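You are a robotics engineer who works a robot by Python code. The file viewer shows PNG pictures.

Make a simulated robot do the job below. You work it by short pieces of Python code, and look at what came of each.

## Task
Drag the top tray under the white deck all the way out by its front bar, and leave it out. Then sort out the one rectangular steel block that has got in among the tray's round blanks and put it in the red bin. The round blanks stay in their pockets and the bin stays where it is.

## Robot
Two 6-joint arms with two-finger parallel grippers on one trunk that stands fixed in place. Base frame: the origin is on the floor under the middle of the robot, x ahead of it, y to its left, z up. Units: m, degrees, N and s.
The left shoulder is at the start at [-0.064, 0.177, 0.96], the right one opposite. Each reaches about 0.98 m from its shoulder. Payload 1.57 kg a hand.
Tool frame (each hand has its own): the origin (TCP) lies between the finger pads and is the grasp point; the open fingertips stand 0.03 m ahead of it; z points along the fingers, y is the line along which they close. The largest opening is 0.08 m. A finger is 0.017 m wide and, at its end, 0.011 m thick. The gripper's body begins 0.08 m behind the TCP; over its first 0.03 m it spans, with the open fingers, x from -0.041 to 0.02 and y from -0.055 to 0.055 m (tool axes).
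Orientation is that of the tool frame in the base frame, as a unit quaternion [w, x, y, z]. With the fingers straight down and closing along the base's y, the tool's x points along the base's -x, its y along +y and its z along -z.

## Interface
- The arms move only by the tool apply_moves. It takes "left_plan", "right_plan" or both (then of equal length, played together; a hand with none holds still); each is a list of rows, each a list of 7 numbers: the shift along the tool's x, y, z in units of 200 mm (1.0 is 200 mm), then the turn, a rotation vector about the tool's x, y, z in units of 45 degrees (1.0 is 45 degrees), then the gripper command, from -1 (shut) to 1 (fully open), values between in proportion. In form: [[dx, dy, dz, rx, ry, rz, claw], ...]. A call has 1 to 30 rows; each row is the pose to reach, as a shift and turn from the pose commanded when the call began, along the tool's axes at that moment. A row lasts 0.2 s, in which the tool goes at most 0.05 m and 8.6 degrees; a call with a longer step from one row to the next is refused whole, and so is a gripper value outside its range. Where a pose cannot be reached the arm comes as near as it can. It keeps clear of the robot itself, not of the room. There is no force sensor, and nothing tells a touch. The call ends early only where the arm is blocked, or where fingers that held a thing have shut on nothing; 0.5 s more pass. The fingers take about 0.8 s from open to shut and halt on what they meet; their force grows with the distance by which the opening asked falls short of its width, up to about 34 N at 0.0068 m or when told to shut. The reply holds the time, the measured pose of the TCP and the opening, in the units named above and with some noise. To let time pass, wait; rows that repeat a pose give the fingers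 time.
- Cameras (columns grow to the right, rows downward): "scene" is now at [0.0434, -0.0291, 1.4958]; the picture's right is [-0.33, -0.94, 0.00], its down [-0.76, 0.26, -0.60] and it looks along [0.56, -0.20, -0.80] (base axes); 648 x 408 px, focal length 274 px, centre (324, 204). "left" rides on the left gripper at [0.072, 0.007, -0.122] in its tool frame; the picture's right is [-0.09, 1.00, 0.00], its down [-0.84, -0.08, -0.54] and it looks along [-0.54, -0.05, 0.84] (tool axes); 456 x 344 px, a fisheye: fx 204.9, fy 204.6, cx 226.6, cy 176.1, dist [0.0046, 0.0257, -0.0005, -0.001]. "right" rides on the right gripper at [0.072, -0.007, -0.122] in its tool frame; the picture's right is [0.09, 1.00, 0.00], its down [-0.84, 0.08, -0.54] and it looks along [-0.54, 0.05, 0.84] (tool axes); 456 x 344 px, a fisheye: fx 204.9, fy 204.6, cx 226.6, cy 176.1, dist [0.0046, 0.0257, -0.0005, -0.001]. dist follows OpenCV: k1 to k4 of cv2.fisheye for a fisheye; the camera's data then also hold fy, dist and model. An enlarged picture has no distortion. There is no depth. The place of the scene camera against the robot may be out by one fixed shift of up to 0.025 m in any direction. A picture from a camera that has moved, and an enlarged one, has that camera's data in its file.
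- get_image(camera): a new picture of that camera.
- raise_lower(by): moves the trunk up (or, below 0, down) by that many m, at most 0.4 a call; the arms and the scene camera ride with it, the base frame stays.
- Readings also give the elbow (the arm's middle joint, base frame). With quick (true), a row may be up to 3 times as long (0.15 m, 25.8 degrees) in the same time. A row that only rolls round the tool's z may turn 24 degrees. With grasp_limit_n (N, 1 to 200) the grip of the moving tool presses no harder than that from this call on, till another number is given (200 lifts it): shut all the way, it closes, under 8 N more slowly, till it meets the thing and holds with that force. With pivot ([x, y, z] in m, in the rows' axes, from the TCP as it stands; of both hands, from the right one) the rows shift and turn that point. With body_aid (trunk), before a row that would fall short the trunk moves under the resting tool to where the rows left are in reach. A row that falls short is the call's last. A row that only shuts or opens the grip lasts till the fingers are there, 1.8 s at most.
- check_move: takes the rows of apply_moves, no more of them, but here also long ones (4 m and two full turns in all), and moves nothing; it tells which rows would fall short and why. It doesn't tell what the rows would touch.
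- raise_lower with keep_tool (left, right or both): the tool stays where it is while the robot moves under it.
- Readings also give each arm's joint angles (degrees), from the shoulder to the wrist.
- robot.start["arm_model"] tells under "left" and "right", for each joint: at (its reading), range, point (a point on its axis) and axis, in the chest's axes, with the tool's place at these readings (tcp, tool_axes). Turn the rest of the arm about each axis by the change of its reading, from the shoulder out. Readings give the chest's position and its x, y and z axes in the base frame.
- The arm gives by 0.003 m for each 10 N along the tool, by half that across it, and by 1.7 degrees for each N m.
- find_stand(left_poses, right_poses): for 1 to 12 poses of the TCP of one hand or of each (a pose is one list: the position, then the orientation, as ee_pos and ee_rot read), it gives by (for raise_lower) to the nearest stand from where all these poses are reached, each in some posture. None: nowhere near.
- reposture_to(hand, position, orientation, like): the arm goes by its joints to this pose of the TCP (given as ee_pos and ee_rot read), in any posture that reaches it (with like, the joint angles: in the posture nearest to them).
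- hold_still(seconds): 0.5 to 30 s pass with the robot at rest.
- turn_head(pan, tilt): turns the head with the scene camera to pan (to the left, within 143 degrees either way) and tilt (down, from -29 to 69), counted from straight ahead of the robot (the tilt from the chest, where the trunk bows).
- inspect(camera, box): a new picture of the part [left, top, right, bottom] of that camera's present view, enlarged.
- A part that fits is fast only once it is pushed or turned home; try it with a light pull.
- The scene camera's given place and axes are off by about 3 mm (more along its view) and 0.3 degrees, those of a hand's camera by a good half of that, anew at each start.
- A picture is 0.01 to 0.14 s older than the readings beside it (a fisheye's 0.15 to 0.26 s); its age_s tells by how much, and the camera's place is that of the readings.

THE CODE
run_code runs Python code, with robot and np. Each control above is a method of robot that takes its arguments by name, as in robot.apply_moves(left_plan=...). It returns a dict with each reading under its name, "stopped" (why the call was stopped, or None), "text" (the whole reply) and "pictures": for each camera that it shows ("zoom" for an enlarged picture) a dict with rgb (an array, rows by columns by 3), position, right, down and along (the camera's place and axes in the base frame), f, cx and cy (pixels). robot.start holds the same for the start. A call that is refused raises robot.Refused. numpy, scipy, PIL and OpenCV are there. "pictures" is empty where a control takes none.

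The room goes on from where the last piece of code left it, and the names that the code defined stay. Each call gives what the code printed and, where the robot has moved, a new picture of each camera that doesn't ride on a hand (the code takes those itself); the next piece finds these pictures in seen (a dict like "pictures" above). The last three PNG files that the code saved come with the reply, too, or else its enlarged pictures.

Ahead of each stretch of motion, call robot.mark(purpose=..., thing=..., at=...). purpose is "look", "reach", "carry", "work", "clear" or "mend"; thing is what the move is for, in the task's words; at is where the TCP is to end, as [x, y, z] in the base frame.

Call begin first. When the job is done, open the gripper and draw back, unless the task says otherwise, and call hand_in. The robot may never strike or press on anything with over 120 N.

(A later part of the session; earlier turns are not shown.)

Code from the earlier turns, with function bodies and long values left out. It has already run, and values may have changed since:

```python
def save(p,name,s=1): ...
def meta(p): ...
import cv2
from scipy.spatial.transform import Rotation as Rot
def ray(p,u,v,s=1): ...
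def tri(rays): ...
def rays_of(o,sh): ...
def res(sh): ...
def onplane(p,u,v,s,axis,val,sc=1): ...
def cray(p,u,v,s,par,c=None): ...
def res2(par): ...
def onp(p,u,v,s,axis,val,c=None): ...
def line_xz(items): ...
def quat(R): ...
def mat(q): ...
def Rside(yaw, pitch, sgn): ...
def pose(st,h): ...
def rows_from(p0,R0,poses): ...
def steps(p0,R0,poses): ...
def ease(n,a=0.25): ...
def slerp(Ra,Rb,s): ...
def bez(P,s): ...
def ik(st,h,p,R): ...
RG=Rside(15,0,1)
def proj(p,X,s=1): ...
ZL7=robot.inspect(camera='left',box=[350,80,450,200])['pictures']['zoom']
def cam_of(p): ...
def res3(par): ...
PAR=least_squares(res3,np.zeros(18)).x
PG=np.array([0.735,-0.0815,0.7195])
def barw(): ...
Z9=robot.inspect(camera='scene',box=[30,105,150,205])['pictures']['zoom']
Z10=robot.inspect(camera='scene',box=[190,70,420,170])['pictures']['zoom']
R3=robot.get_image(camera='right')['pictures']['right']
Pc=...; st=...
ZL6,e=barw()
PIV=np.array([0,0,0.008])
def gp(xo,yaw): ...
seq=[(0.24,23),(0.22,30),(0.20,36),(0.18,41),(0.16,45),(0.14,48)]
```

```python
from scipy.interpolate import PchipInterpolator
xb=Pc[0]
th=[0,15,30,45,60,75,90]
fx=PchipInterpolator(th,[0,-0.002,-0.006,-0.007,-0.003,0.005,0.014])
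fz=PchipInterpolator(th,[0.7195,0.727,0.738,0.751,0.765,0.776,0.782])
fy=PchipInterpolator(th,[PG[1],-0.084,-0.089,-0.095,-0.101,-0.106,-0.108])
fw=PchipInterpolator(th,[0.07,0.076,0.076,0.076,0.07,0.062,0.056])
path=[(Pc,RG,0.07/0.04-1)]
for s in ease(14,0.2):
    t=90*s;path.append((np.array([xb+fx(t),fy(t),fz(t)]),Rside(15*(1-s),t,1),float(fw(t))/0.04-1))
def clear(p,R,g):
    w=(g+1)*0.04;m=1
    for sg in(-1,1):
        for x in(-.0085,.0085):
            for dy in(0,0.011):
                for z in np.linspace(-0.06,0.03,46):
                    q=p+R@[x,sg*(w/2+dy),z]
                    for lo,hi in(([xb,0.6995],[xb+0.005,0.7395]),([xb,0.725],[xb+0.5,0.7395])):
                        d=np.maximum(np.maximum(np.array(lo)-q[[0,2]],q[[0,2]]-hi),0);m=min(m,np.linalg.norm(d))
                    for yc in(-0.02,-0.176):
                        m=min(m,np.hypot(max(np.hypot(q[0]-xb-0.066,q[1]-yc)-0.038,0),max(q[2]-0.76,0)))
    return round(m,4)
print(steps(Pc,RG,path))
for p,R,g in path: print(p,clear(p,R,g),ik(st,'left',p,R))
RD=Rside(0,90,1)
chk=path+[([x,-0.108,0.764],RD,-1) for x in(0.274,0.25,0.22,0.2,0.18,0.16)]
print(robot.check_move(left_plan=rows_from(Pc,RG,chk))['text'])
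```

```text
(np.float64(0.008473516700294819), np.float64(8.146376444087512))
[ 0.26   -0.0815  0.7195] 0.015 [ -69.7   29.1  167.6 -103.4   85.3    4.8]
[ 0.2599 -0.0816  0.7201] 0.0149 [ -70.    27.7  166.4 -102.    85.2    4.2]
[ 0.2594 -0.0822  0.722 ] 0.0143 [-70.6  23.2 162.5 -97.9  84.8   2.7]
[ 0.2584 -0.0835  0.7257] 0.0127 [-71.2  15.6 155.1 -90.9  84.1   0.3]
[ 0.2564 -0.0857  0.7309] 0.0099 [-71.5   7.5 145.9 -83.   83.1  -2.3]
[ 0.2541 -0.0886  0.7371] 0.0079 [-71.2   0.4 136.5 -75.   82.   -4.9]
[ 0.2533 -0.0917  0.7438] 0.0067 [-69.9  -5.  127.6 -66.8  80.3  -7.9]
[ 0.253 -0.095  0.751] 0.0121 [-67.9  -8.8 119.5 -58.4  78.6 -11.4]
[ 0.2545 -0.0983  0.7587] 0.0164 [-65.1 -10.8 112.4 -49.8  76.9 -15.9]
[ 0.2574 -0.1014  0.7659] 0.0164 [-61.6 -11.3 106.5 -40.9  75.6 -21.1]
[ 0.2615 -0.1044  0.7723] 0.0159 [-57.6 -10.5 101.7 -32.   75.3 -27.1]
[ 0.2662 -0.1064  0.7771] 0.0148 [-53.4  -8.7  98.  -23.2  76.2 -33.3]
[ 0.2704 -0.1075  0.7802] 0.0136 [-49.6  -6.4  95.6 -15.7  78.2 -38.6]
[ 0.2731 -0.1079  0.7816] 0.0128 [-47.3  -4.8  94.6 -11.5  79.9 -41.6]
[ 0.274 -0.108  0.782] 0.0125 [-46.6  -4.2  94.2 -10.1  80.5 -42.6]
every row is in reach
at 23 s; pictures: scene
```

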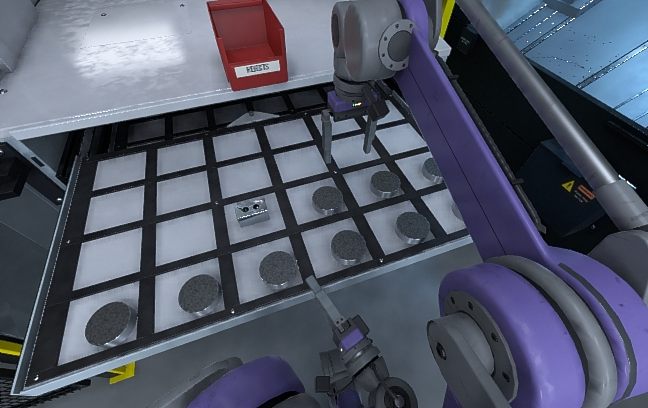

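```python
ZB0=robot.inspect(camera='scene',box=[215,185,290,240])['pictures']['zoom'];ZB0['c']=0
ZRB0=robot.inspect(camera='right',box=[330,110,410,190])['pictures']['zoom'];ZRB0['c']=2
S2=robot.get_image(camera='scene')['pictures']['scene'];S2['c']=0
robot.mark(purpose='reach',thing="top tray's front bar",at=[0.274,-0.108,0.764])
st=robot.apply_moves(left_plan=rows_from(Pc,RG,path));print(st['text'])
Pc=path[-1][0]
ZL9=robot.inspect(camera='left',box=[150,90,310,250])['pictures']['zoom'];ZL9['c']=1;save(ZL9,'l.png',2)
Z11=robot.inspect(camera='scene',box=[280,230,380,320])['pictures']['zoom'];Z11['c']=0;save(Z11,'z.png',2)
```

```text
clock: 27.0
left_ee_pos: [0.2747, -0.1087, 0.783]
left_ee_rot: [0.001, 0.707, 0.707, -0.002]
left_width: 0.0552
left_joint angles: [-46.4, -3.9, 0.0, 93.9, -9.8, 80.5, -42.8]
left_elbow: [0.0063, 0.1938, 1.0936]
right_ee_pos: [0.4774, -0.2268, 0.8922]
right_ee_rot: [0.0, -0.001, 1.0, 0.0]
right_width: 0.0798
right_joint angles: [6.6, 9.6, 0.0, 64.6, 1.6, 76.3, -6.7]
right_elbow: [0.0734, -0.1848, 1.073]
left joints allow a turn about the tool's z of: [130.0, -210.0]
trunk travel left (down, up): [-0.045, 0.283]
chest position: [-0.0922, -0.0007, 0.7637]
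chest axes: [[0.9711, 0.0, -0.2385], [0.0, 1.0, 0.0], [0.2385, 0.0, 0.9711]]
head pan, tilt: [-19.2, 53.4]
at 27 s; pictures: scene, l.png, z.png
```

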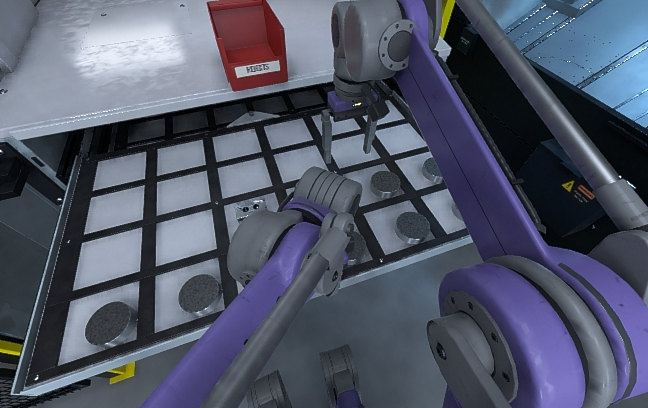

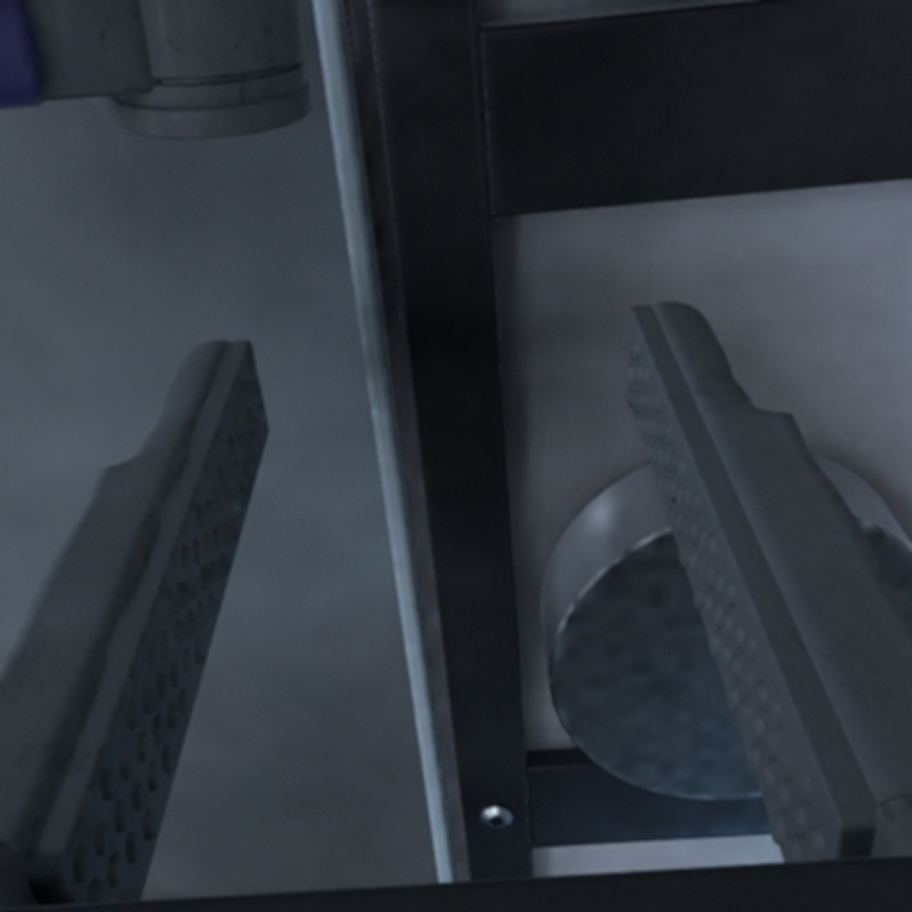

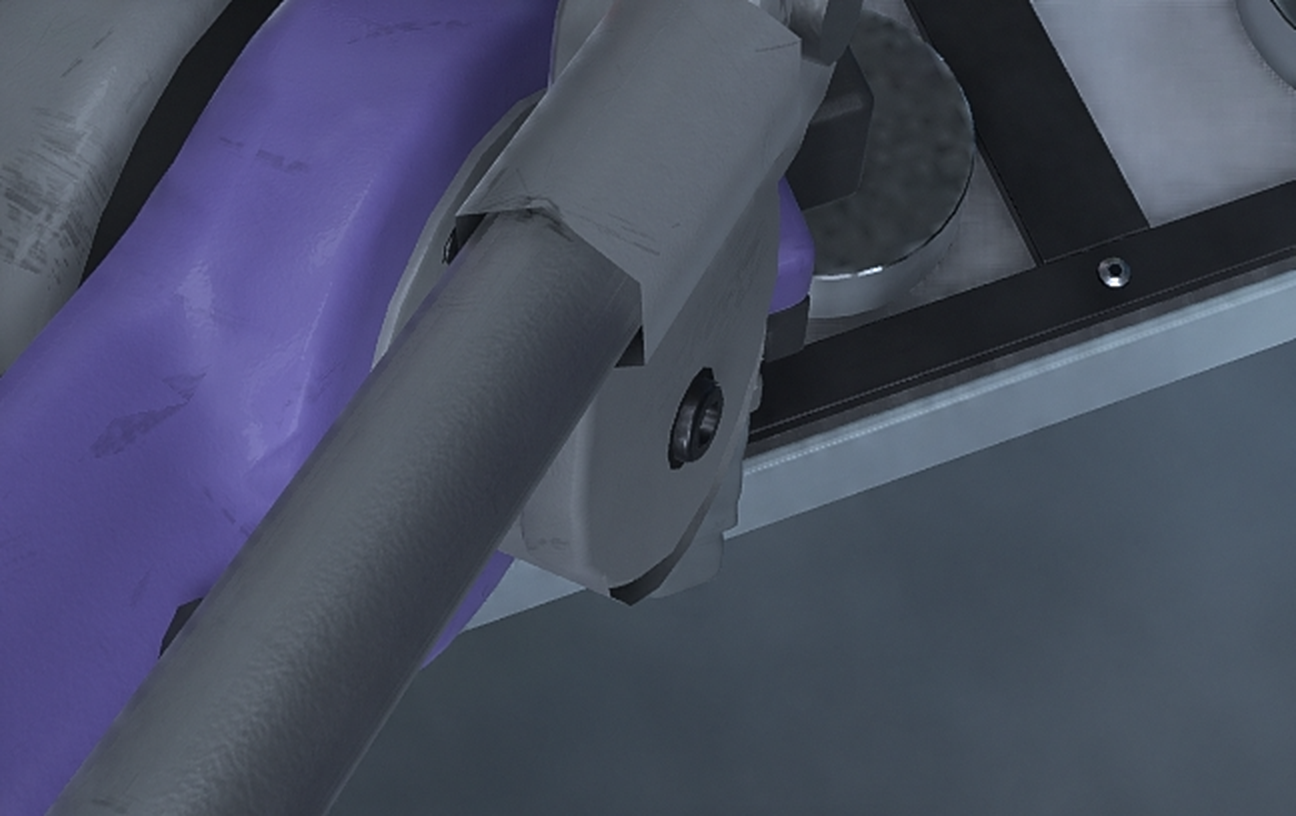

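```python
print('tips',onp(ZL9,248,341,2,2,0.752),onp(ZL9,633,307,2,2,0.752))
print('screw',tri([cray(ZL9,497,817,2,PAR),cray(Z11,1114,272,2,PAR)]))
print('bar face',onp(ZL9,370,400,2,2,0.7385),'strip back',onp(ZL9,503,390,2,2,0.7385))
a=onp(ZL9,560,764,2,2,0.7385);print('divider top',a,'floor',onp(ZL9,560,749,2,1,a[1]))
print('left divider edge',onp(ZL9,600,207,2,2,0.7385),'blank near edge',onp(ZL9,700,447,2,2,0.733))
```

```text
tips [ 0.2436 -0.1019  0.752 ] [ 0.3042 -0.1017  0.752 ]
screw (array([ 0.2762, -0.23  ,  0.7429]), [np.float64(0.0003778668666344941), np.float64(0.0003778668666344656)])
bar face [ 0.2599 -0.1212  0.7385] strip back [ 0.2836 -0.1214  0.7385]
divider top [ 0.2911 -0.2182  0.7385] floor [ 0.2916 -0.2182  0.734 ]
left divider edge [ 0.301  -0.09    0.7385] blank near edge [ 0.3203 -0.1399  0.733 ]
at 27 s; pictures: none, as the robot has not moved
```

```python
Pn=np.array([0.272,-0.108,0.764])
path=[(Pc+(Pn-Pc)*s,RD,0.4-0.3*s) for s in ease(3,0.3)]+[(Pn,RD,-1.0)]
st=robot.apply_moves(left_plan=rows_from(Pc,RD,path));print(st['text']);Pc=Pn
ZL10=robot.inspect(camera='left',box=[180,115,280,215])['pictures']['zoom'];ZL10['c']=1;save(ZL10,'l.png',2)
```

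```text
clock: 28.4
left_ee_pos: [0.2732, -0.1087, 0.7643]
left_ee_rot: [0.001, 0.707, 0.707, -0.002]
left_width: 0.024
left_joint angles: [-46.3, -3.4, 0.0, 97.4, -9.8, 80.4, -43.0]
left_elbow: [0.0033, 0.1903, 1.091]
right_ee_pos: [0.4774, -0.2268, 0.8922]
right_ee_rot: [0.0, -0.001, 1.0, 0.0]
right_width: 0.0798
right_joint angles: [6.6, 9.6, 0.0, 64.6, 1.6, 76.3, -6.7]
right_elbow: [0.0734, -0.1848, 1.073]
left joints allow a turn about the tool's z of: [130.0, -210.0]
trunk travel left (down, up): [-0.045, 0.283]
chest position: [-0.0922, -0.0007, 0.7637]
chest axes: [[0.9711, 0.0, -0.2385], [0.0, 1.0, 0.0], [0.2385, 0.0, 0.9711]]
head pan, tilt: [-19.2, 53.4]
at 28 s; pictures: scene, l.png
```

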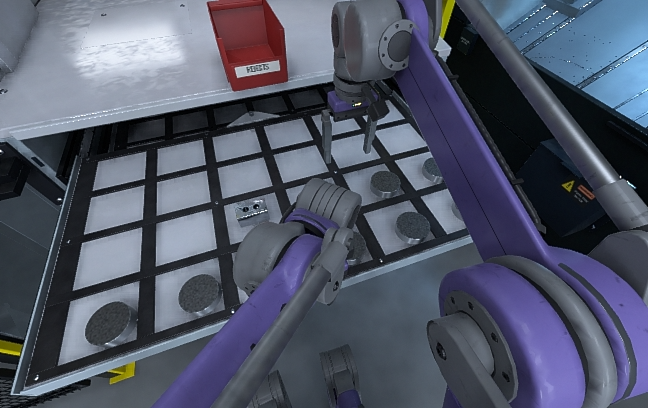

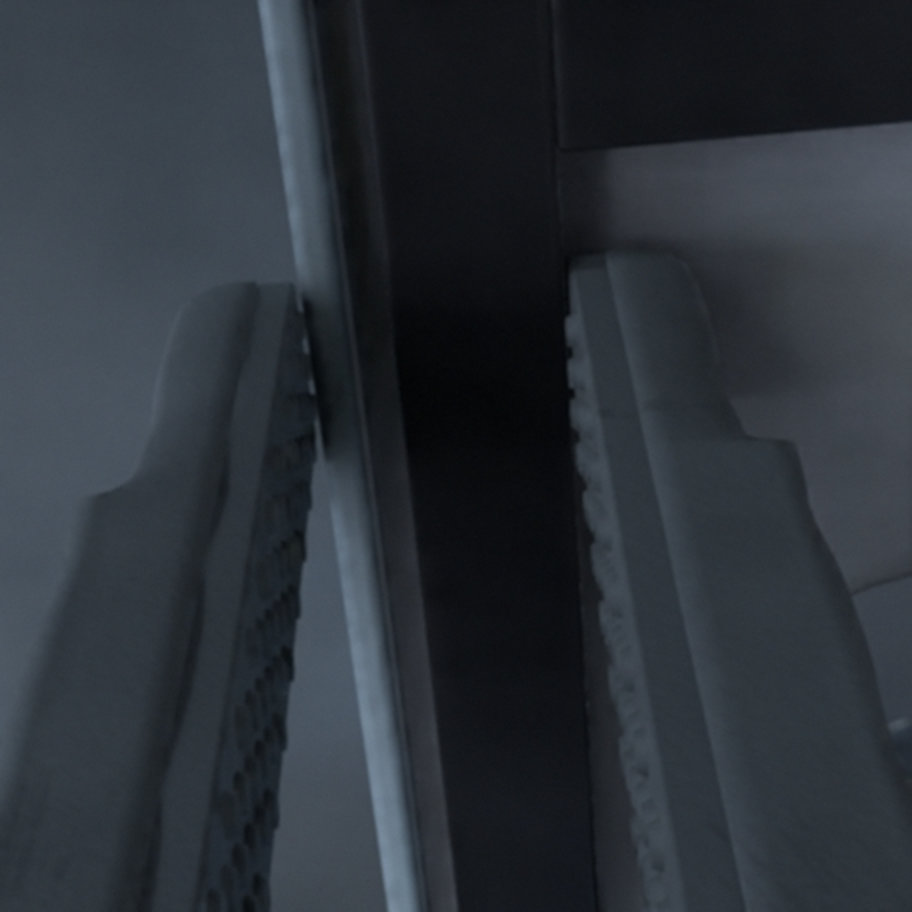

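```python
def trayx(guess):
    # front-left screw of the top tray in the scene camera
    X=np.array([guess,0.4066,0.741])-PAR[:3];u,v=proj(S2,X)
    z=robot.inspect(camera='scene',box=[int(max(u-25,0)),int(v-20),int(max(u-25,0)+50),int(v+20)])['pictures']['zoom'];z['c']=0
    return z
def rectify(p,x0,x1,y0,y1,zz,res=0.0005):
    xs=np.arange(x1,x0,-res);ys=np.arange(y1,y0,-res);X,Y=np.meshgrid(xs,ys,indexing='ij')
    c=p['c'];q=PAR[6*c:6*c+6];M=np.array([p['right'],p['down'],p['along']]).T
    a=p['position']+(q[:3] if c==0 else M@q[:3])
    D=(np.stack([X,Y,X*0+zz],-1)-a)@M@Rot.from_rotvec(q[3:]).as_matrix()
    return cv2.remap(p['rgb'],(p['cx']+p['f']*D[...,0]/D[...,2]).astype('f4'),(p['cy']+p['f']*D[...,1]/D[...,2]).astype('f4'),cv2.INTER_LINEAR)
def prof():
    z=robot.inspect(camera='scene',box=[50,140,190,300])['pictures']['zoom'];z['c']=0
    return rectify(z,0.42,0.90,0.29,0.35,0.737).astype(float).mean((1,2))
ref=prof()
def moved():
    g=prof();t=ref[300:700];c=[np.corrcoef(t,g[300+k:700+k])[0,1] for k in range(-20,230)];return (np.argmax(c)-20)*0.0005
print(moved())
robot.mark(purpose='work',thing="top tray's front bar",at=[0.24,-0.108,0.764])
x0=Pc[0]
for i in range(8):
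    Pn=Pc+[-0.012,0,0]
    st=robot.apply_moves(left_plan=rows_from(Pc,RD,[((Pc+Pn)/2,RD,-1.0),(Pn,RD,-1.0)]));Pc=Pn
    lag=st['left_ee_pos'][0]-Pc[0];m=moved()
    print(st['clock'],Pc[0].round(3),st['left_ee_pos'],round(lag,4),st['left_width'],st['stopped'],'tray',m,'asked',round(x0-Pc[0],4))
    if lag>0.004 or (x0-Pc[0]-m)>0.004 or st['stopped'] or abs(st['left_width']-0.024)>0.003: break
print(st['text'])
ZL10=robot.inspect(camera='left',box=[180,115,280,215])['pictures']['zoom'];ZL10['c']=1;save(ZL10,'l.png',2)
```

```text
0.0
29.2 0.26 [0.2605, -0.1079, 0.7652] 0.0005 0.0239 None tray 0.012 asked 0.012
30.0 0.248 [0.2479, -0.1085, 0.7648] -0.0001 0.0239 None tray 0.023 asked 0.024
30.7 0.236 [0.237, -0.1092, 0.7649] 0.001 0.0239 None tray 0.035500000000000004 asked 0.036
31.5 0.224 [0.2251, -0.109, 0.7647] 0.0011 0.0239 None tray 0.0475 asked 0.048
32.2 0.212 [0.2131, -0.1081, 0.7627] 0.0011 0.0239 None tray 0.06 asked 0.06
33.2 0.2 [0.2012, -0.1087, 0.7636] 0.0012 0.0239 None tray 0.07150000000000001 asked 0.072
34.1 0.188 [0.1902, -0.1084, 0.7656] 0.0022 0.0239 None tray 0.083 asked 0.084
34.9 0.176 [0.1776, -0.1082, 0.7643] 0.0016 0.0239 None tray 0.0955 asked 0.096
clock: 34.9
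left_ee_pos: [0.1776, -0.1082, 0.7643]
left_ee_rot: [0.003, 0.707, 0.707, 0.001]
left_width: 0.0239
left_joint angles: [-58.0, -12.8, 0.0, 100.2, -11.9, 82.5, -31.2]
left_elbow: [-0.0254, 0.2426, 1.0919]
right_ee_pos: [0.4774, -0.2268, 0.8921]
right_ee_rot: [0.0, -0.001, 1.0, 0.0]
right_width: 0.0798
right_joint angles: [6.6, 9.6, 0.0, 64.6, 1.6, 76.3, -6.7]
right_elbow: [0.0734, -0.1848, 1.073]
left joints allow a turn about the tool's z of: [140.0, -200.0]
trunk travel left (down, up): [-0.045, 0.283]
chest position: [-0.0922, -0.0007, 0.7637]
chest axes: [[0.9711, 0.0, -0.2386], [0.0, 1.0, 0.0], [0.2386, 0.0, 0.9711]]
head pan, tilt: [-19.2, 53.4]
at 35 s; pictures: scene, l.png
```

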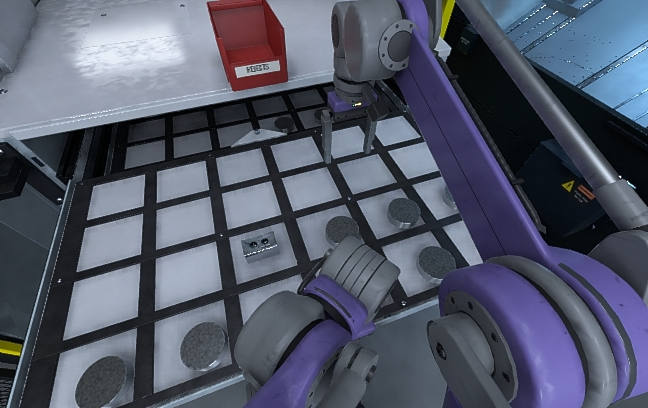

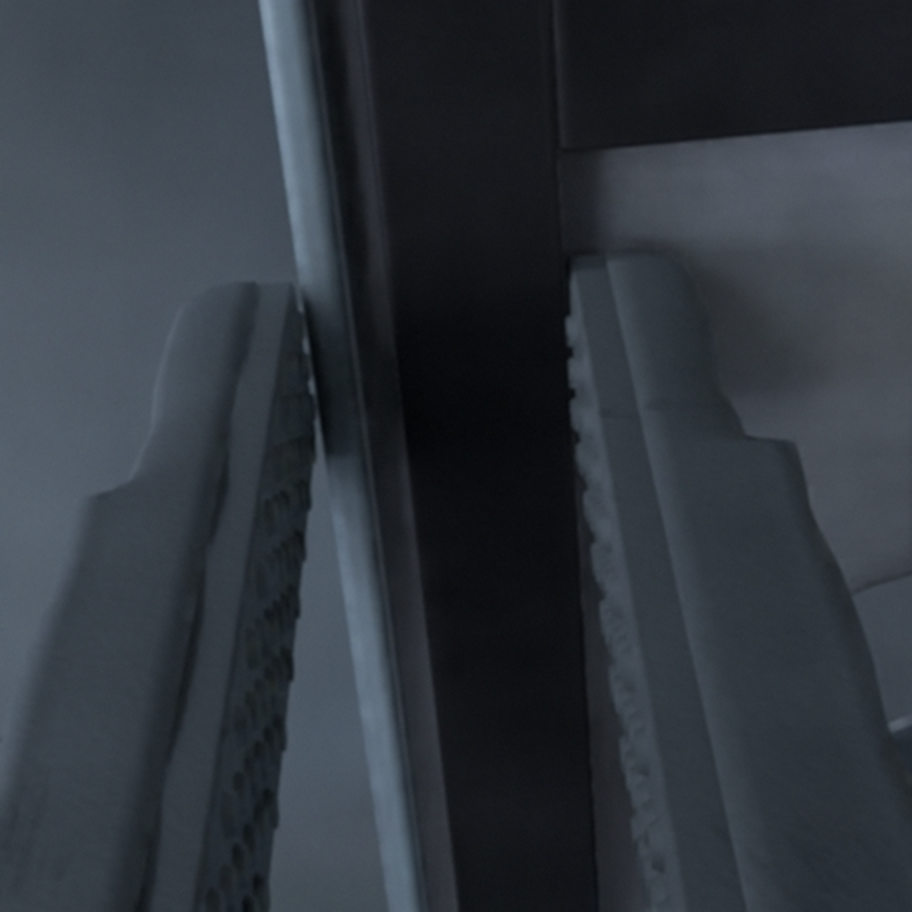

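```python
print(robot.check_move(left_plan=rows_from(Pc,RD,[([x,-0.108,0.764],RD,-1) for x in (0.165,0.15,0.135,0.12,0.105,0.09)]))['text'])
L4=robot.get_image(camera='left')['pictures']['left'];L4['c']=1;save(L4,'l.png',2)
Z9=robot.inspect(camera='scene',box=[30,125,150,225])['pictures']['zoom'];Z9['c']=0;save(Z9,'z1.png',2)
R4=robot.get_image(camera='right')['pictures']['right'];R4['c']=2;save(R4,'r.png',2)
```

```text
every row is in reach
at 35 s; pictures: scene, l.png, z1.png, r.png
```

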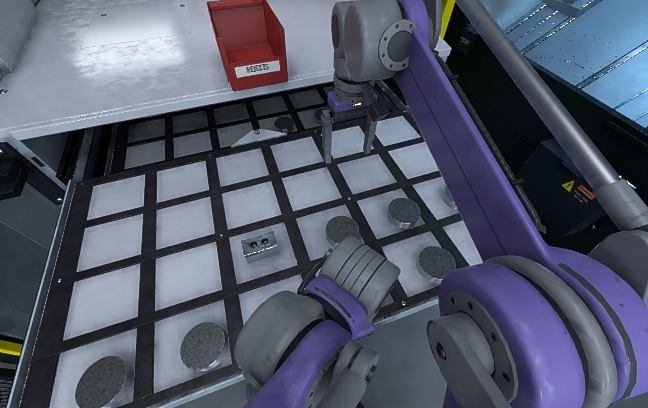

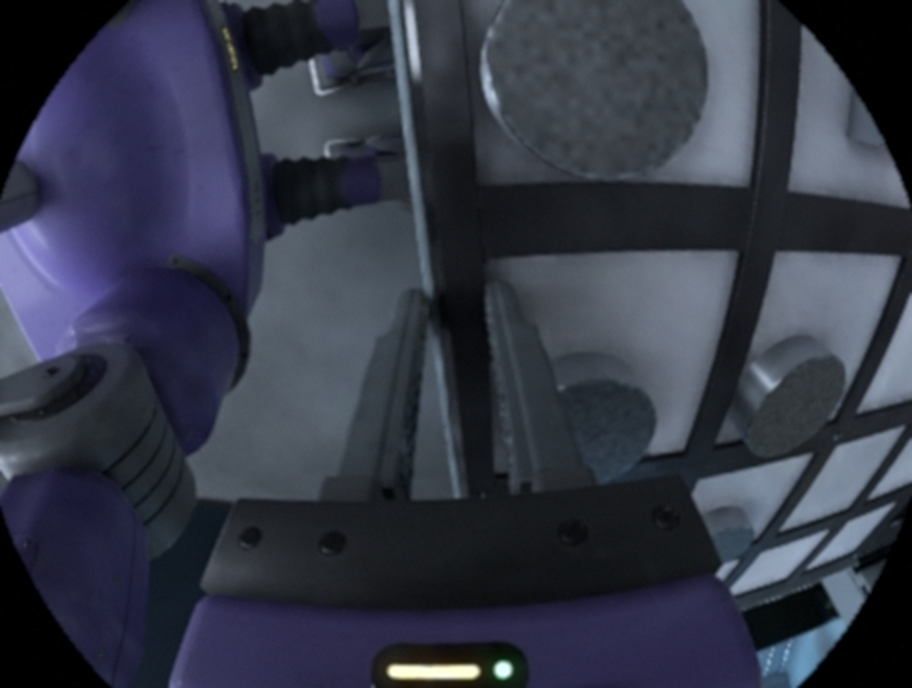

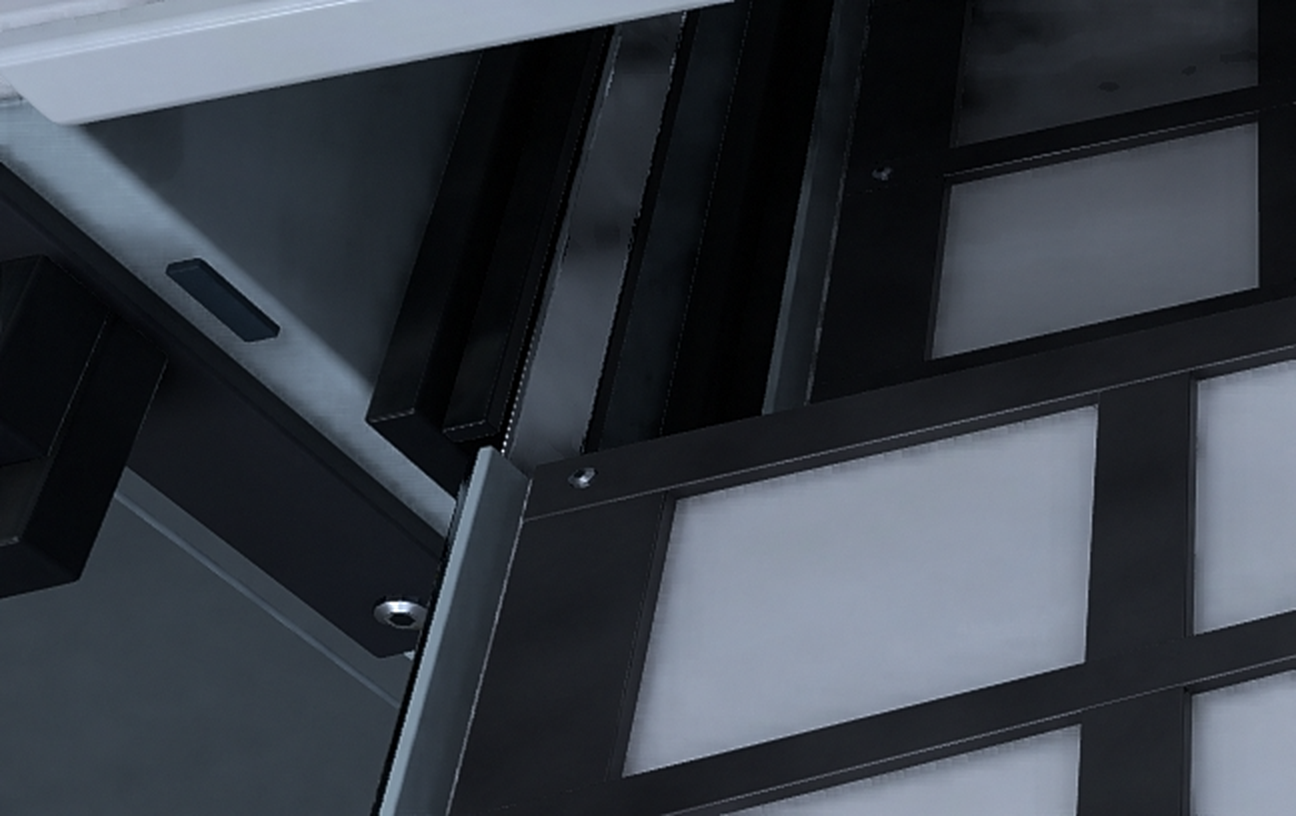

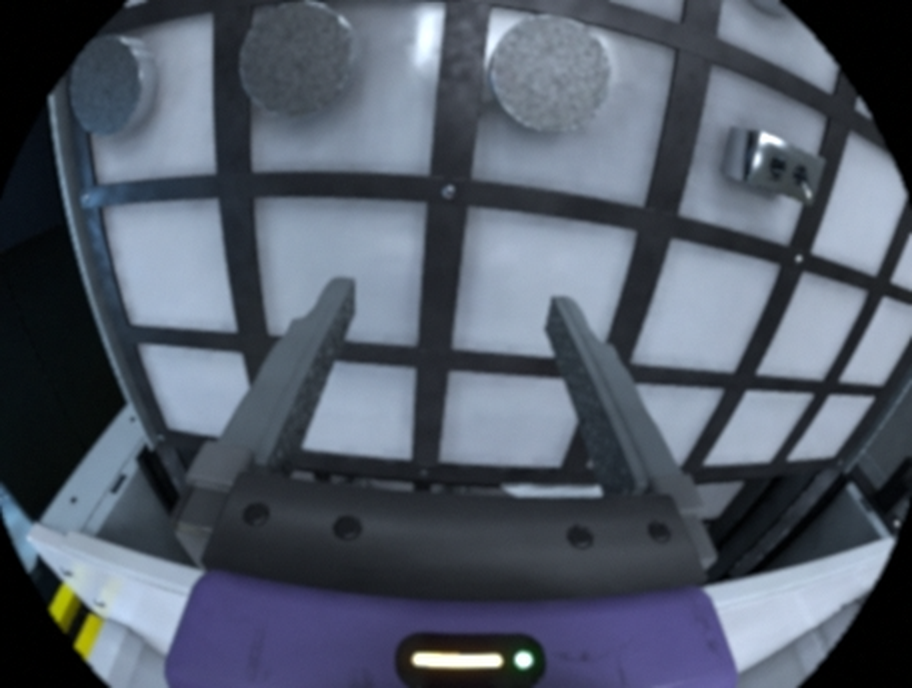

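```python
print('body outline at tray height',onp(L4,265,230,2,2,0.70),onp(L4,250,340,2,2,0.70))
def moved():
    g=prof();t=ref[200:600];c=[np.corrcoef(t,g[200+k:600+k])[0,1] for k in range(150,350)];return (np.argmax(c)+150)*0.0005
print(moved())
robot.mark(purpose='work',thing="top tray's front bar",at=[0.15,-0.108,0.764])
for i in range(4):
    Pn=Pc+[-0.012,0,0]
    st=robot.apply_moves(left_plan=rows_from(Pc,RD,[((Pc+Pn)/2,RD,-1.0),(Pn,RD,-1.0)]));Pc=Pn
    lag=st['left_ee_pos'][0]-Pc[0];m=moved()
    print(st['clock'],Pc[0].round(3),st['left_ee_pos'],round(lag,4),st['left_width'],st['stopped'],'tray',m,'asked',round(x0-Pc[0],4))
    if lag>0.004 or (x0-Pc[0]-m)>0.0035 or st['stopped'] or abs(st['left_width']-0.024)>0.003: break
print(st['text'])
ZL10=robot.inspect(camera='left',box=[180,115,280,215])['pictures']['zoom'];ZL10['c']=1;save(ZL10,'l.png',2)
```

```text
body outline at tray height [ 0.0864 -0.0739  0.7   ] [ 0.0566 -0.1343  0.7   ]
0.0955
35.5 0.164 [0.1676, -0.1094, 0.7632] 0.0036 0.0239 None tray 0.1055 asked 0.108
36.2 0.152 [0.1645, -0.1096, 0.7637] 0.0125 0.024 None tray 0.1055 asked 0.12
clock: 36.2
left_ee_pos: [0.1645, -0.1096, 0.7637]
left_ee_rot: [0.01, 0.707, 0.707, 0.008]
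left_width: 0.024
left_joint angles: [-60.7, -14.4, 0.0, 100.6, -13.6, 82.3, -28.4]
left_elbow: [-0.0256, 0.2504, 1.0889]
right_ee_pos: [0.4801, -0.2271, 0.8897]
right_ee_rot: [-0.001, -0.001, 1.0, 0.0]
right_width: 0.0798
right_joint angles: [6.6, 9.6, 0.0, 64.6, 1.6, 76.3, -6.7]
right_elbow: [0.0734, -0.1848, 1.073]
left joints allow a turn about the tool's z of: [140.0, -200.0]
trunk travel left (down, up): [-0.045, 0.283]
chest position: [-0.0891, -0.0001, 0.7629]
chest axes: [[0.9704, 0.0001, -0.2416], [0.0, 1.0, 0.0002], [0.2416, -0.0001, 0.9704]]
head pan, tilt: [-19.2, 53.4]
at 36 s; pictures: scene, l.png
```

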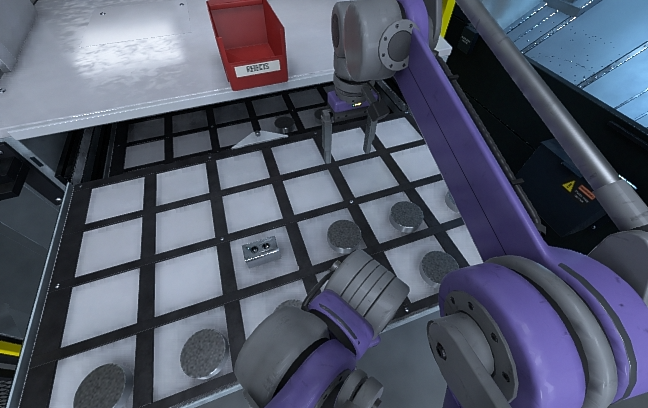

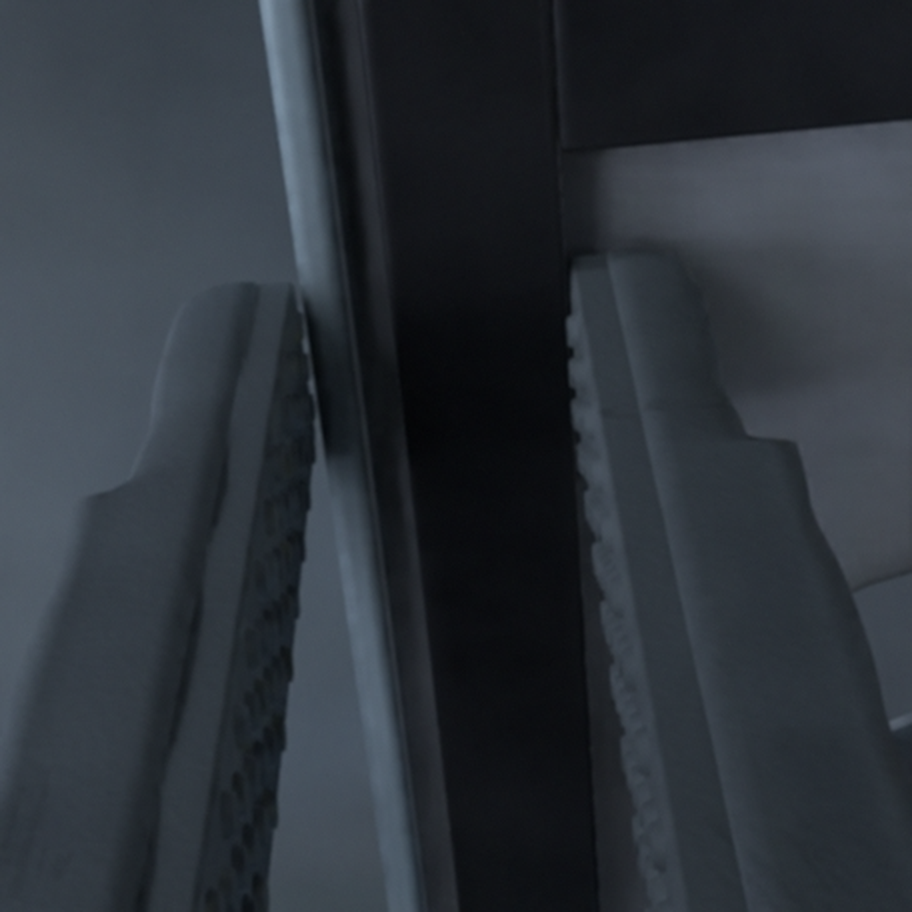

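```python
ZB1=robot.inspect(camera='scene',box=[225,220,300,275])['pictures']['zoom'];ZB1['c']=0;save(ZB1,'z1.png',2)
ZRB1=robot.inspect(camera='right',box=[355,50,420,115])['pictures']['zoom'];ZRB1['c']=2;save(ZRB1,'z2.png',2)
ZBIN=robot.inspect(camera='scene',box=[180,0,320,100])['pictures']['zoom'];ZBIN['c']=0;save(ZBIN,'z3.png',2)
```

```text
at 36 s; pictures: z1.png, z2.png, z3.png
```

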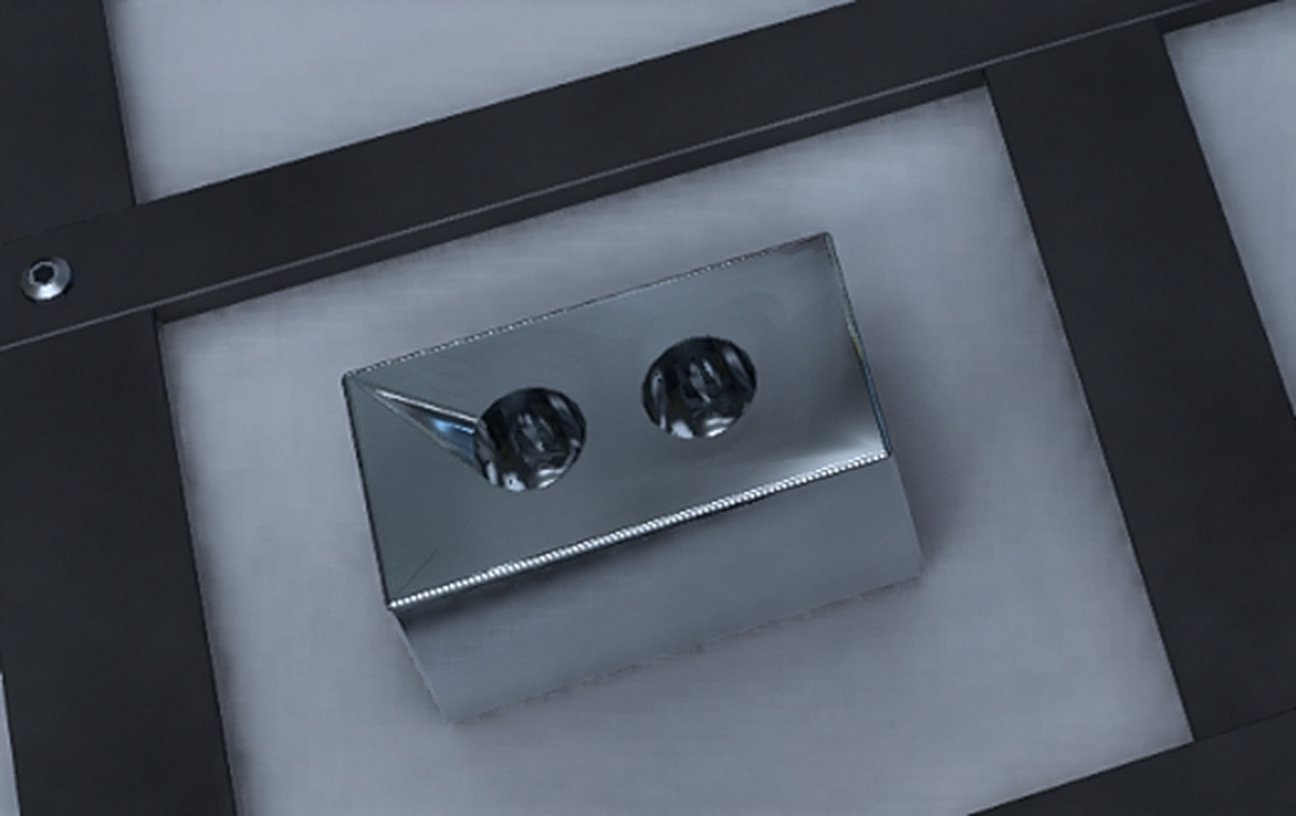

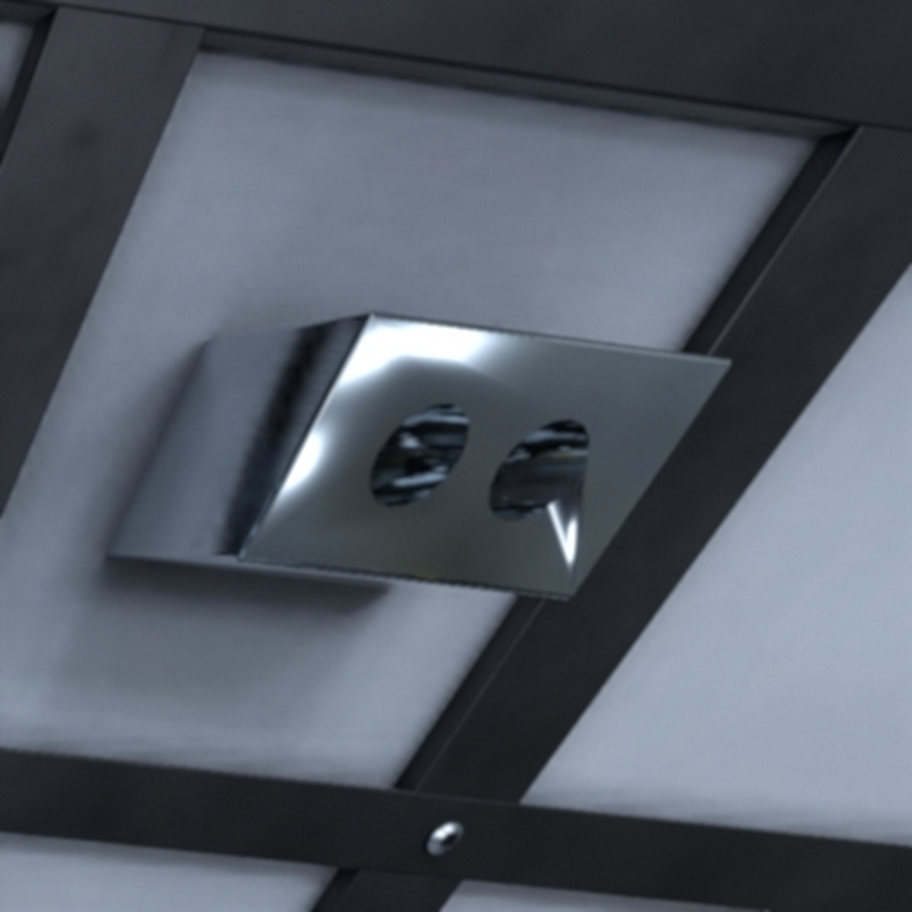

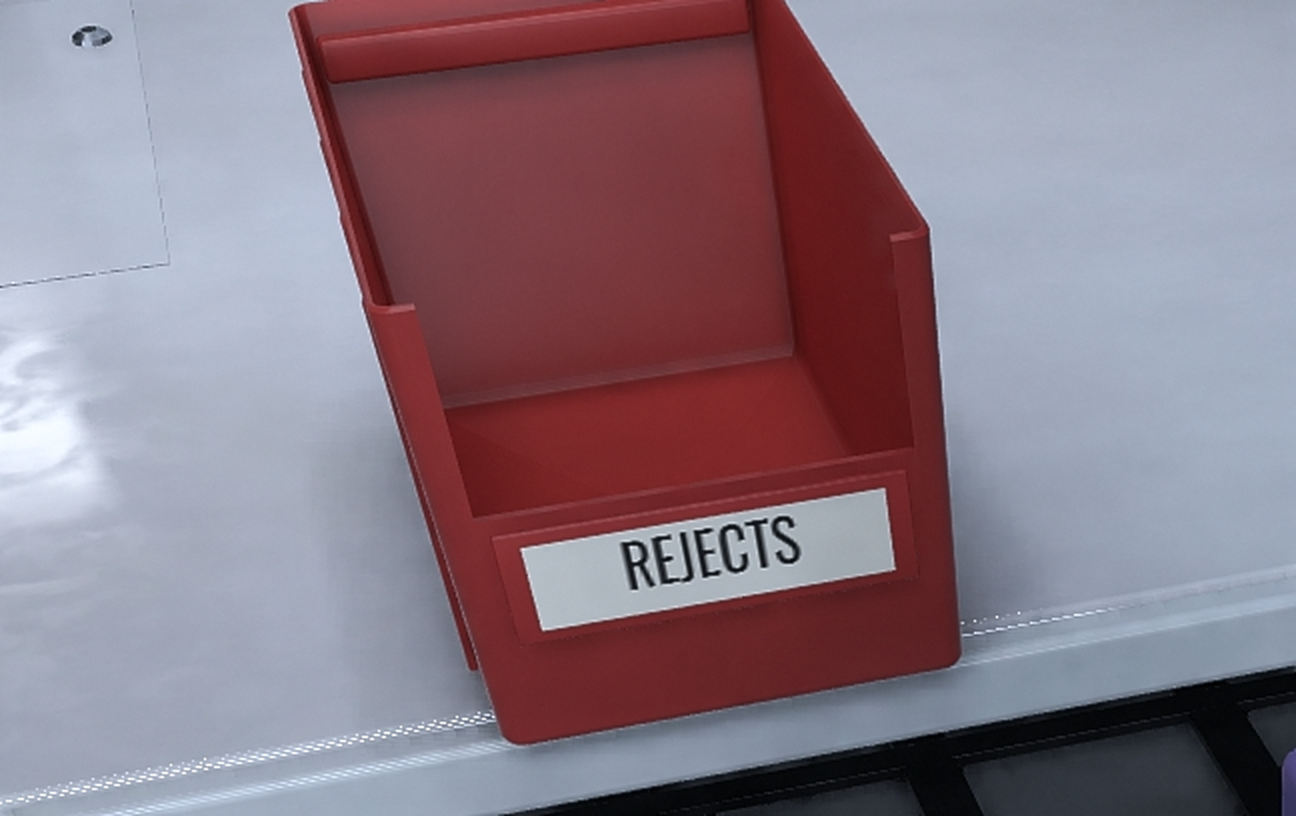

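```python
def T(*o): 
    X,e=tri([cray(p,u,v,s,PAR) for p,u,v,s in o]);return X,round(max(e),4)
C=[T((ZB1,389,608,2),(ZRB1,732,358,2)),T((ZB1,892,457,2),(ZRB1,369,314,2)),T((ZB1,831,232,2),(ZRB1,240,557,2)),T((ZB1,342,376,2),(ZRB1,568,600,2))]
for c in C: print(c)
print('bottom FR',T((ZB1,922,574,2),(ZRB1,208,340,2)),'screw',T((ZB1,45,278,2),(ZRB1,445,838,2)))
BC=np.mean([c[0] for c in C],0);print(BC)
e=(C[0][0]-C[1][0]+C[3][0]-C[2][0])/2;print(e,np.degrees(np.arctan2(-e[0],e[1])))
print('bin front top L inner',T((ZBIN,414,307,2),(ZL7,745,597,2)),'R inner',T((ZBIN,891,238,2),(ZL7,645,855,2)))
print('lip L',T((ZBIN,472,518,2),(ZL7,610,613,2)),'lip R',T((ZBIN,913,449,2),(ZL7,541,858,2)))
print('front bottom',onp(ZBIN,520,745,2,0,0.745),onp(ZBIN,950,667,2,0,0.745))
for z in (1.035,1.04): print('top',onp(ZBIN,368,305,2,2,z),onp(ZBIN,928,228,2,2,z),onp(ZBIN,290,10,2,2,z))
print('floor back',onp(ZBIN,447,408,2,2,0.903),onp(ZBIN,795,356,2,2,0.903))
print('deck',line_xz([(ZL7,455,450,2),(ZBIN,400,757,2)]),line_xz([(ZL7,403,450,2),(ZBIN,700,785,2)]))
```

```text
(array([0.3584, 0.0374, 0.7678]), np.float64(0.0003))
(array([ 0.3584, -0.0316,  0.7675]), np.float64(0.0008))
(array([ 0.3954, -0.0322,  0.7685]), np.float64(0.0005))
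(array([0.3961, 0.0377, 0.7676]), np.float64(0.0005))
bottom FR (array([ 0.3583, -0.0312,  0.7311]), np.float64(0.0007)) screw (array([0.4458, 0.0812, 0.7377]), np.float64(0.0002))
[0.3771 0.0028 0.7678]
[ 0.0003  0.0694 -0.0003] -0.2756192293610326
bin front top L inner (array([ 0.7436, -0.0377,  1.0229]), np.float64(0.0005)) R inner (array([ 0.7439, -0.1633,  1.0229]), np.float64(0.0))
lip L (array([ 0.7456, -0.0381,  0.9682]), np.float64(0.0009)) lip R (array([ 0.7442, -0.1617,  0.9683]), np.float64(0.0009))
front bottom [ 0.745  -0.033   0.9014] [ 0.745  -0.1664  0.9011]
top [ 0.7168 -0.0265  1.035 ] [ 0.715  -0.1676  1.035 ] [ 0.9315 -0.0267  1.035 ]
top [ 0.7035 -0.0267  1.04  ] [ 0.7018 -0.1648  1.04  ] [ 0.9138 -0.0268  1.04  ]
floor back [ 0.9703 -0.0405  0.903 ] [ 0.9693 -0.1669  0.903 ]
deck [0.7597 0.8962] [0.7564 0.8711]
at 36 s; pictures: none, as the robot has not moved
```

```python
def Rt(yaw,pitch):
    # fingers close horizontally, camera below; pitch 90 is straight down
    R=np.array([[0,0,-1],[0,1,0],[1,0,0]],float).T
    return Rot.from_euler('z',yaw,degrees=True).as_matrix()@Rot.from_euler('y',pitch,degrees=True).as_matrix()@R
for h in('left','right'):
    for pt in (90,55,50,45,40):
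        print(h,pt,robot.find_stand(**{h+'_poses':[[0.822,-0.1,z]+quat(Rt(0,pt)) for z in(0.941,0.99)]+[[0.80,-0.1,1.025]+quat(Rt(0,pt))]})['by'])
Pa=np.array([0.165,-0.108,0.764]);PLend=np.array([0.32,0.24,0.89])
path=[(Pa,RD,-1.0),(Pa,RD,0.1)]+[(bez([Pa,Pa+[0,0,0.11],[0.22,0.02,0.89],PLend],s),RD,0.1+0.9*float(np.clip((s-0.2)/0.6,0,1))) for s in ease(16,0.25)]
print(steps(Pc,RD,path));rows=rows_from(Pc,RD,path)
c=robot.check_move(left_plan=rows)['text'];print(c)
if c.startswith('every'):
    robot.mark(purpose='clear',thing="top tray's front bar",at=[float(x) for x in PLend])
    st=robot.apply_moves(left_plan=rows);print(st['text'])
    ZB2=robot.inspect(camera='scene',box=[225,220,300,275])['pictures']['zoom'];ZB2['c']=0;save(ZB2,'z1.png',2)
```

```text
left 90 None
left 55 None
left 50 None
left 45 None
left 40 None
right 90 None
right 55 None
right 50 None
right 45 None
right 40 None
(np.float64(0.049410428346853864), np.float64(0.0))
every row is in reach
clock: 40.5
left_ee_pos: [0.32, 0.2403, 0.8899]
left_ee_rot: [-0.001, 0.708, 0.706, -0.002]
left_width: 0.08
left_joint angles: [12.4, -17.2, 0.0, 70.3, 3.0, 76.9, -102.8]
left_elbow: [-0.0802, 0.158, 1.1022]
right_ee_pos: [0.4778, -0.2276, 0.8926]
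right_ee_rot: [0.0, 0.0, 1.0, 0.0]
right_width: 0.0798
right_joint angles: [6.6, 9.6, 0.0, 64.6, 1.6, 76.3, -6.7]
right_elbow: [0.0734, -0.1848, 1.073]
left joints allow a turn about the tool's z of: [70.0, -270.0]
trunk travel left (down, up): [-0.045, 0.283]
chest position: [-0.0935, -0.0007, 0.7628]
chest axes: [[0.9711, 0.0, -0.2385], [0.0, 1.0, 0.0], [0.2385, 0.0, 0.9711]]
head pan, tilt: [-19.2, 53.4]
at 40 s; pictures: scene, z1.png
```

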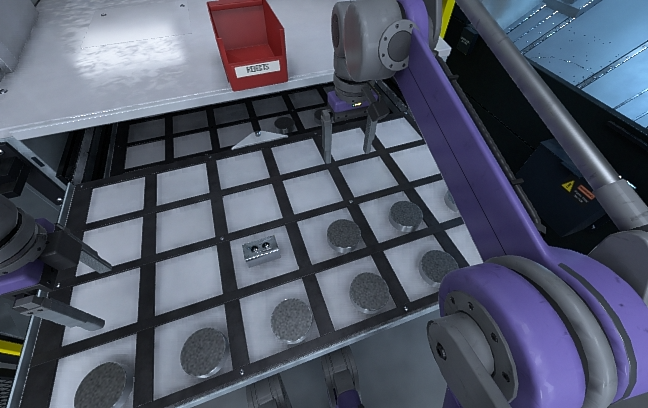

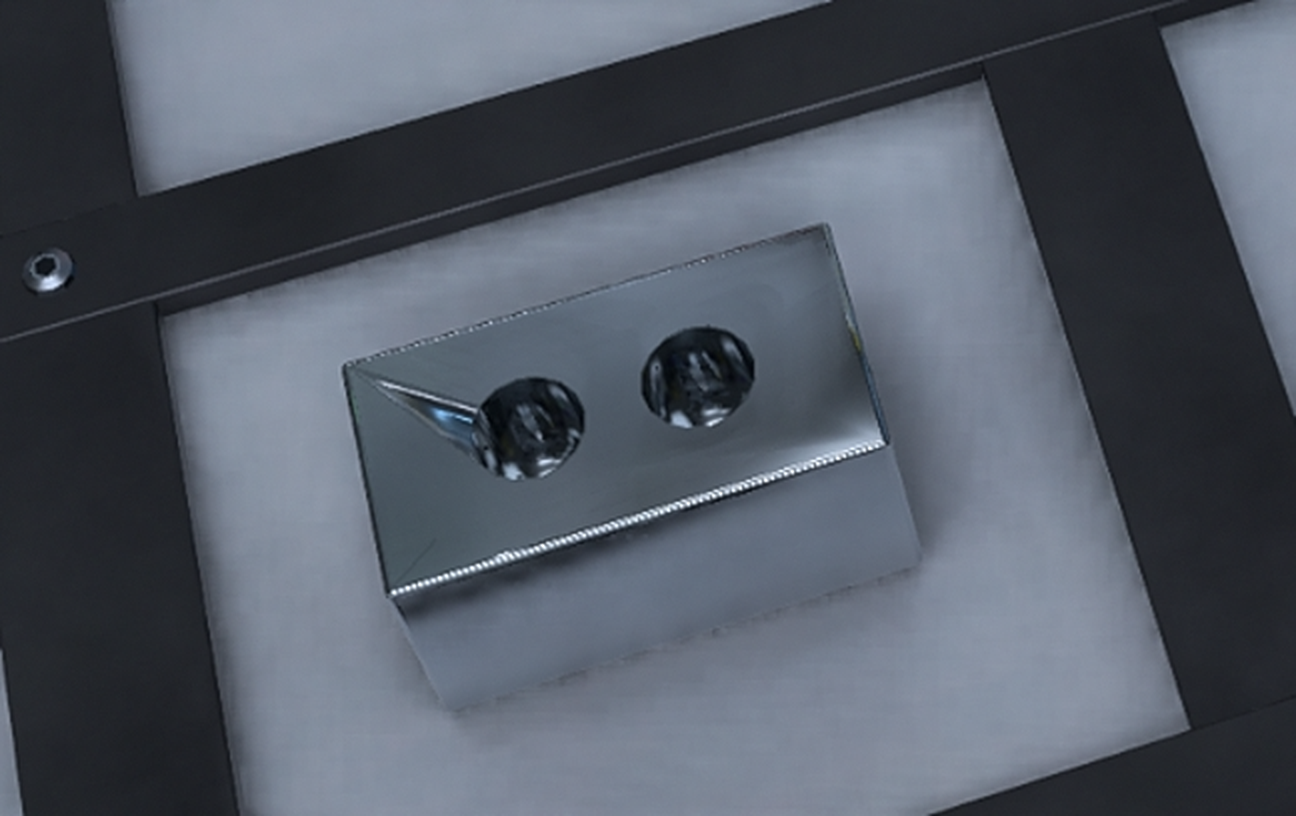

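```python
for pt in (60,50,45,40,35,30,20):
    for z in (0.941,1.02):
        print(pt,z,[(x,robot.find_stand(right_poses=[[x,-0.1,z]+quat(Rt(0,pt))])['by']) for x in (0.74,0.76,0.78,0.80,0.82,0.84,0.86)])
```

```text
60 0.941 [(0.74, 0.2), (0.76, None), (0.78, None), (0.8, None), (0.82, None), (0.84, None), (0.86, None)]
60 1.02 [(0.74, None), (0.76, None), (0.78, None), (0.8, None), (0.82, None), (0.84, None), (0.86, None)]
50 0.941 [(0.74, 0.2), (0.76, 0.2), (0.78, None), (0.8, None), (0.82, None), (0.84, None), (0.86, None)]
50 1.02 [(0.74, 0.2), (0.76, None), (0.78, None), (0.8, None), (0.82, None), (0.84, None), (0.86, None)]
45 0.941 [(0.74, 0.2), (0.76, 0.2), (0.78, 0.2), (0.8, None), (0.82, None), (0.84, None), (0.86, None)]
45 1.02 [(0.74, 0.2), (0.76, 0.2), (0.78, None), (0.8, None), (0.82, None), (0.84, None), (0.86, None)]
40 0.941 [(0.74, 0.2), (0.76, 0.2), (0.78, 0.2), (0.8, 0.2), (0.82, None), (0.84, None), (0.86, None)]
40 1.02 [(0.74, 0.2), (0.76, 0.2), (0.78, 0.2), (0.8, None), (0.82, None), (0.84, None), (0.86, None)]
35 0.941 [(0.74, 0.2), (0.76, 0.2), (0.78, 0.2), (0.8, 0.2), (0.82, 0.2), (0.84, None), (0.86, None)]
35 1.02 [(0.74, 0.2), (0.76, 0.2), (0.78, 0.2), (0.8, 0.2), (0.82, None), (0.84, None), (0.86, None)]
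30 0.941 [(0.74, 0.2), (0.76, 0.2), (0.78, 0.2), (0.8, 0.2), (0.82, 0.2), (0.84, None), (0.86, None)]
30 1.02 [(0.74, 0.2), (0.76, 0.2), (0.78, 0.2), (0.8, 0.2), (0.82, 0.2), (0.84, None), (0.86, None)]
20 0.941 [(0.74, 0.2), (0.76, 0.2), (0.78, 0.2), (0.8, 0.2), (0.82, 0.2), (0.84, 0.2), (0.86, None)]
20 1.02 [(0.74, 0.2), (0.76, 0.2), (0.78, 0.2), (0.8, 0.2), (0.82, 0.2), (0.84, 0.2), (0.86, None)]
at 40 s; pictures: scene
```

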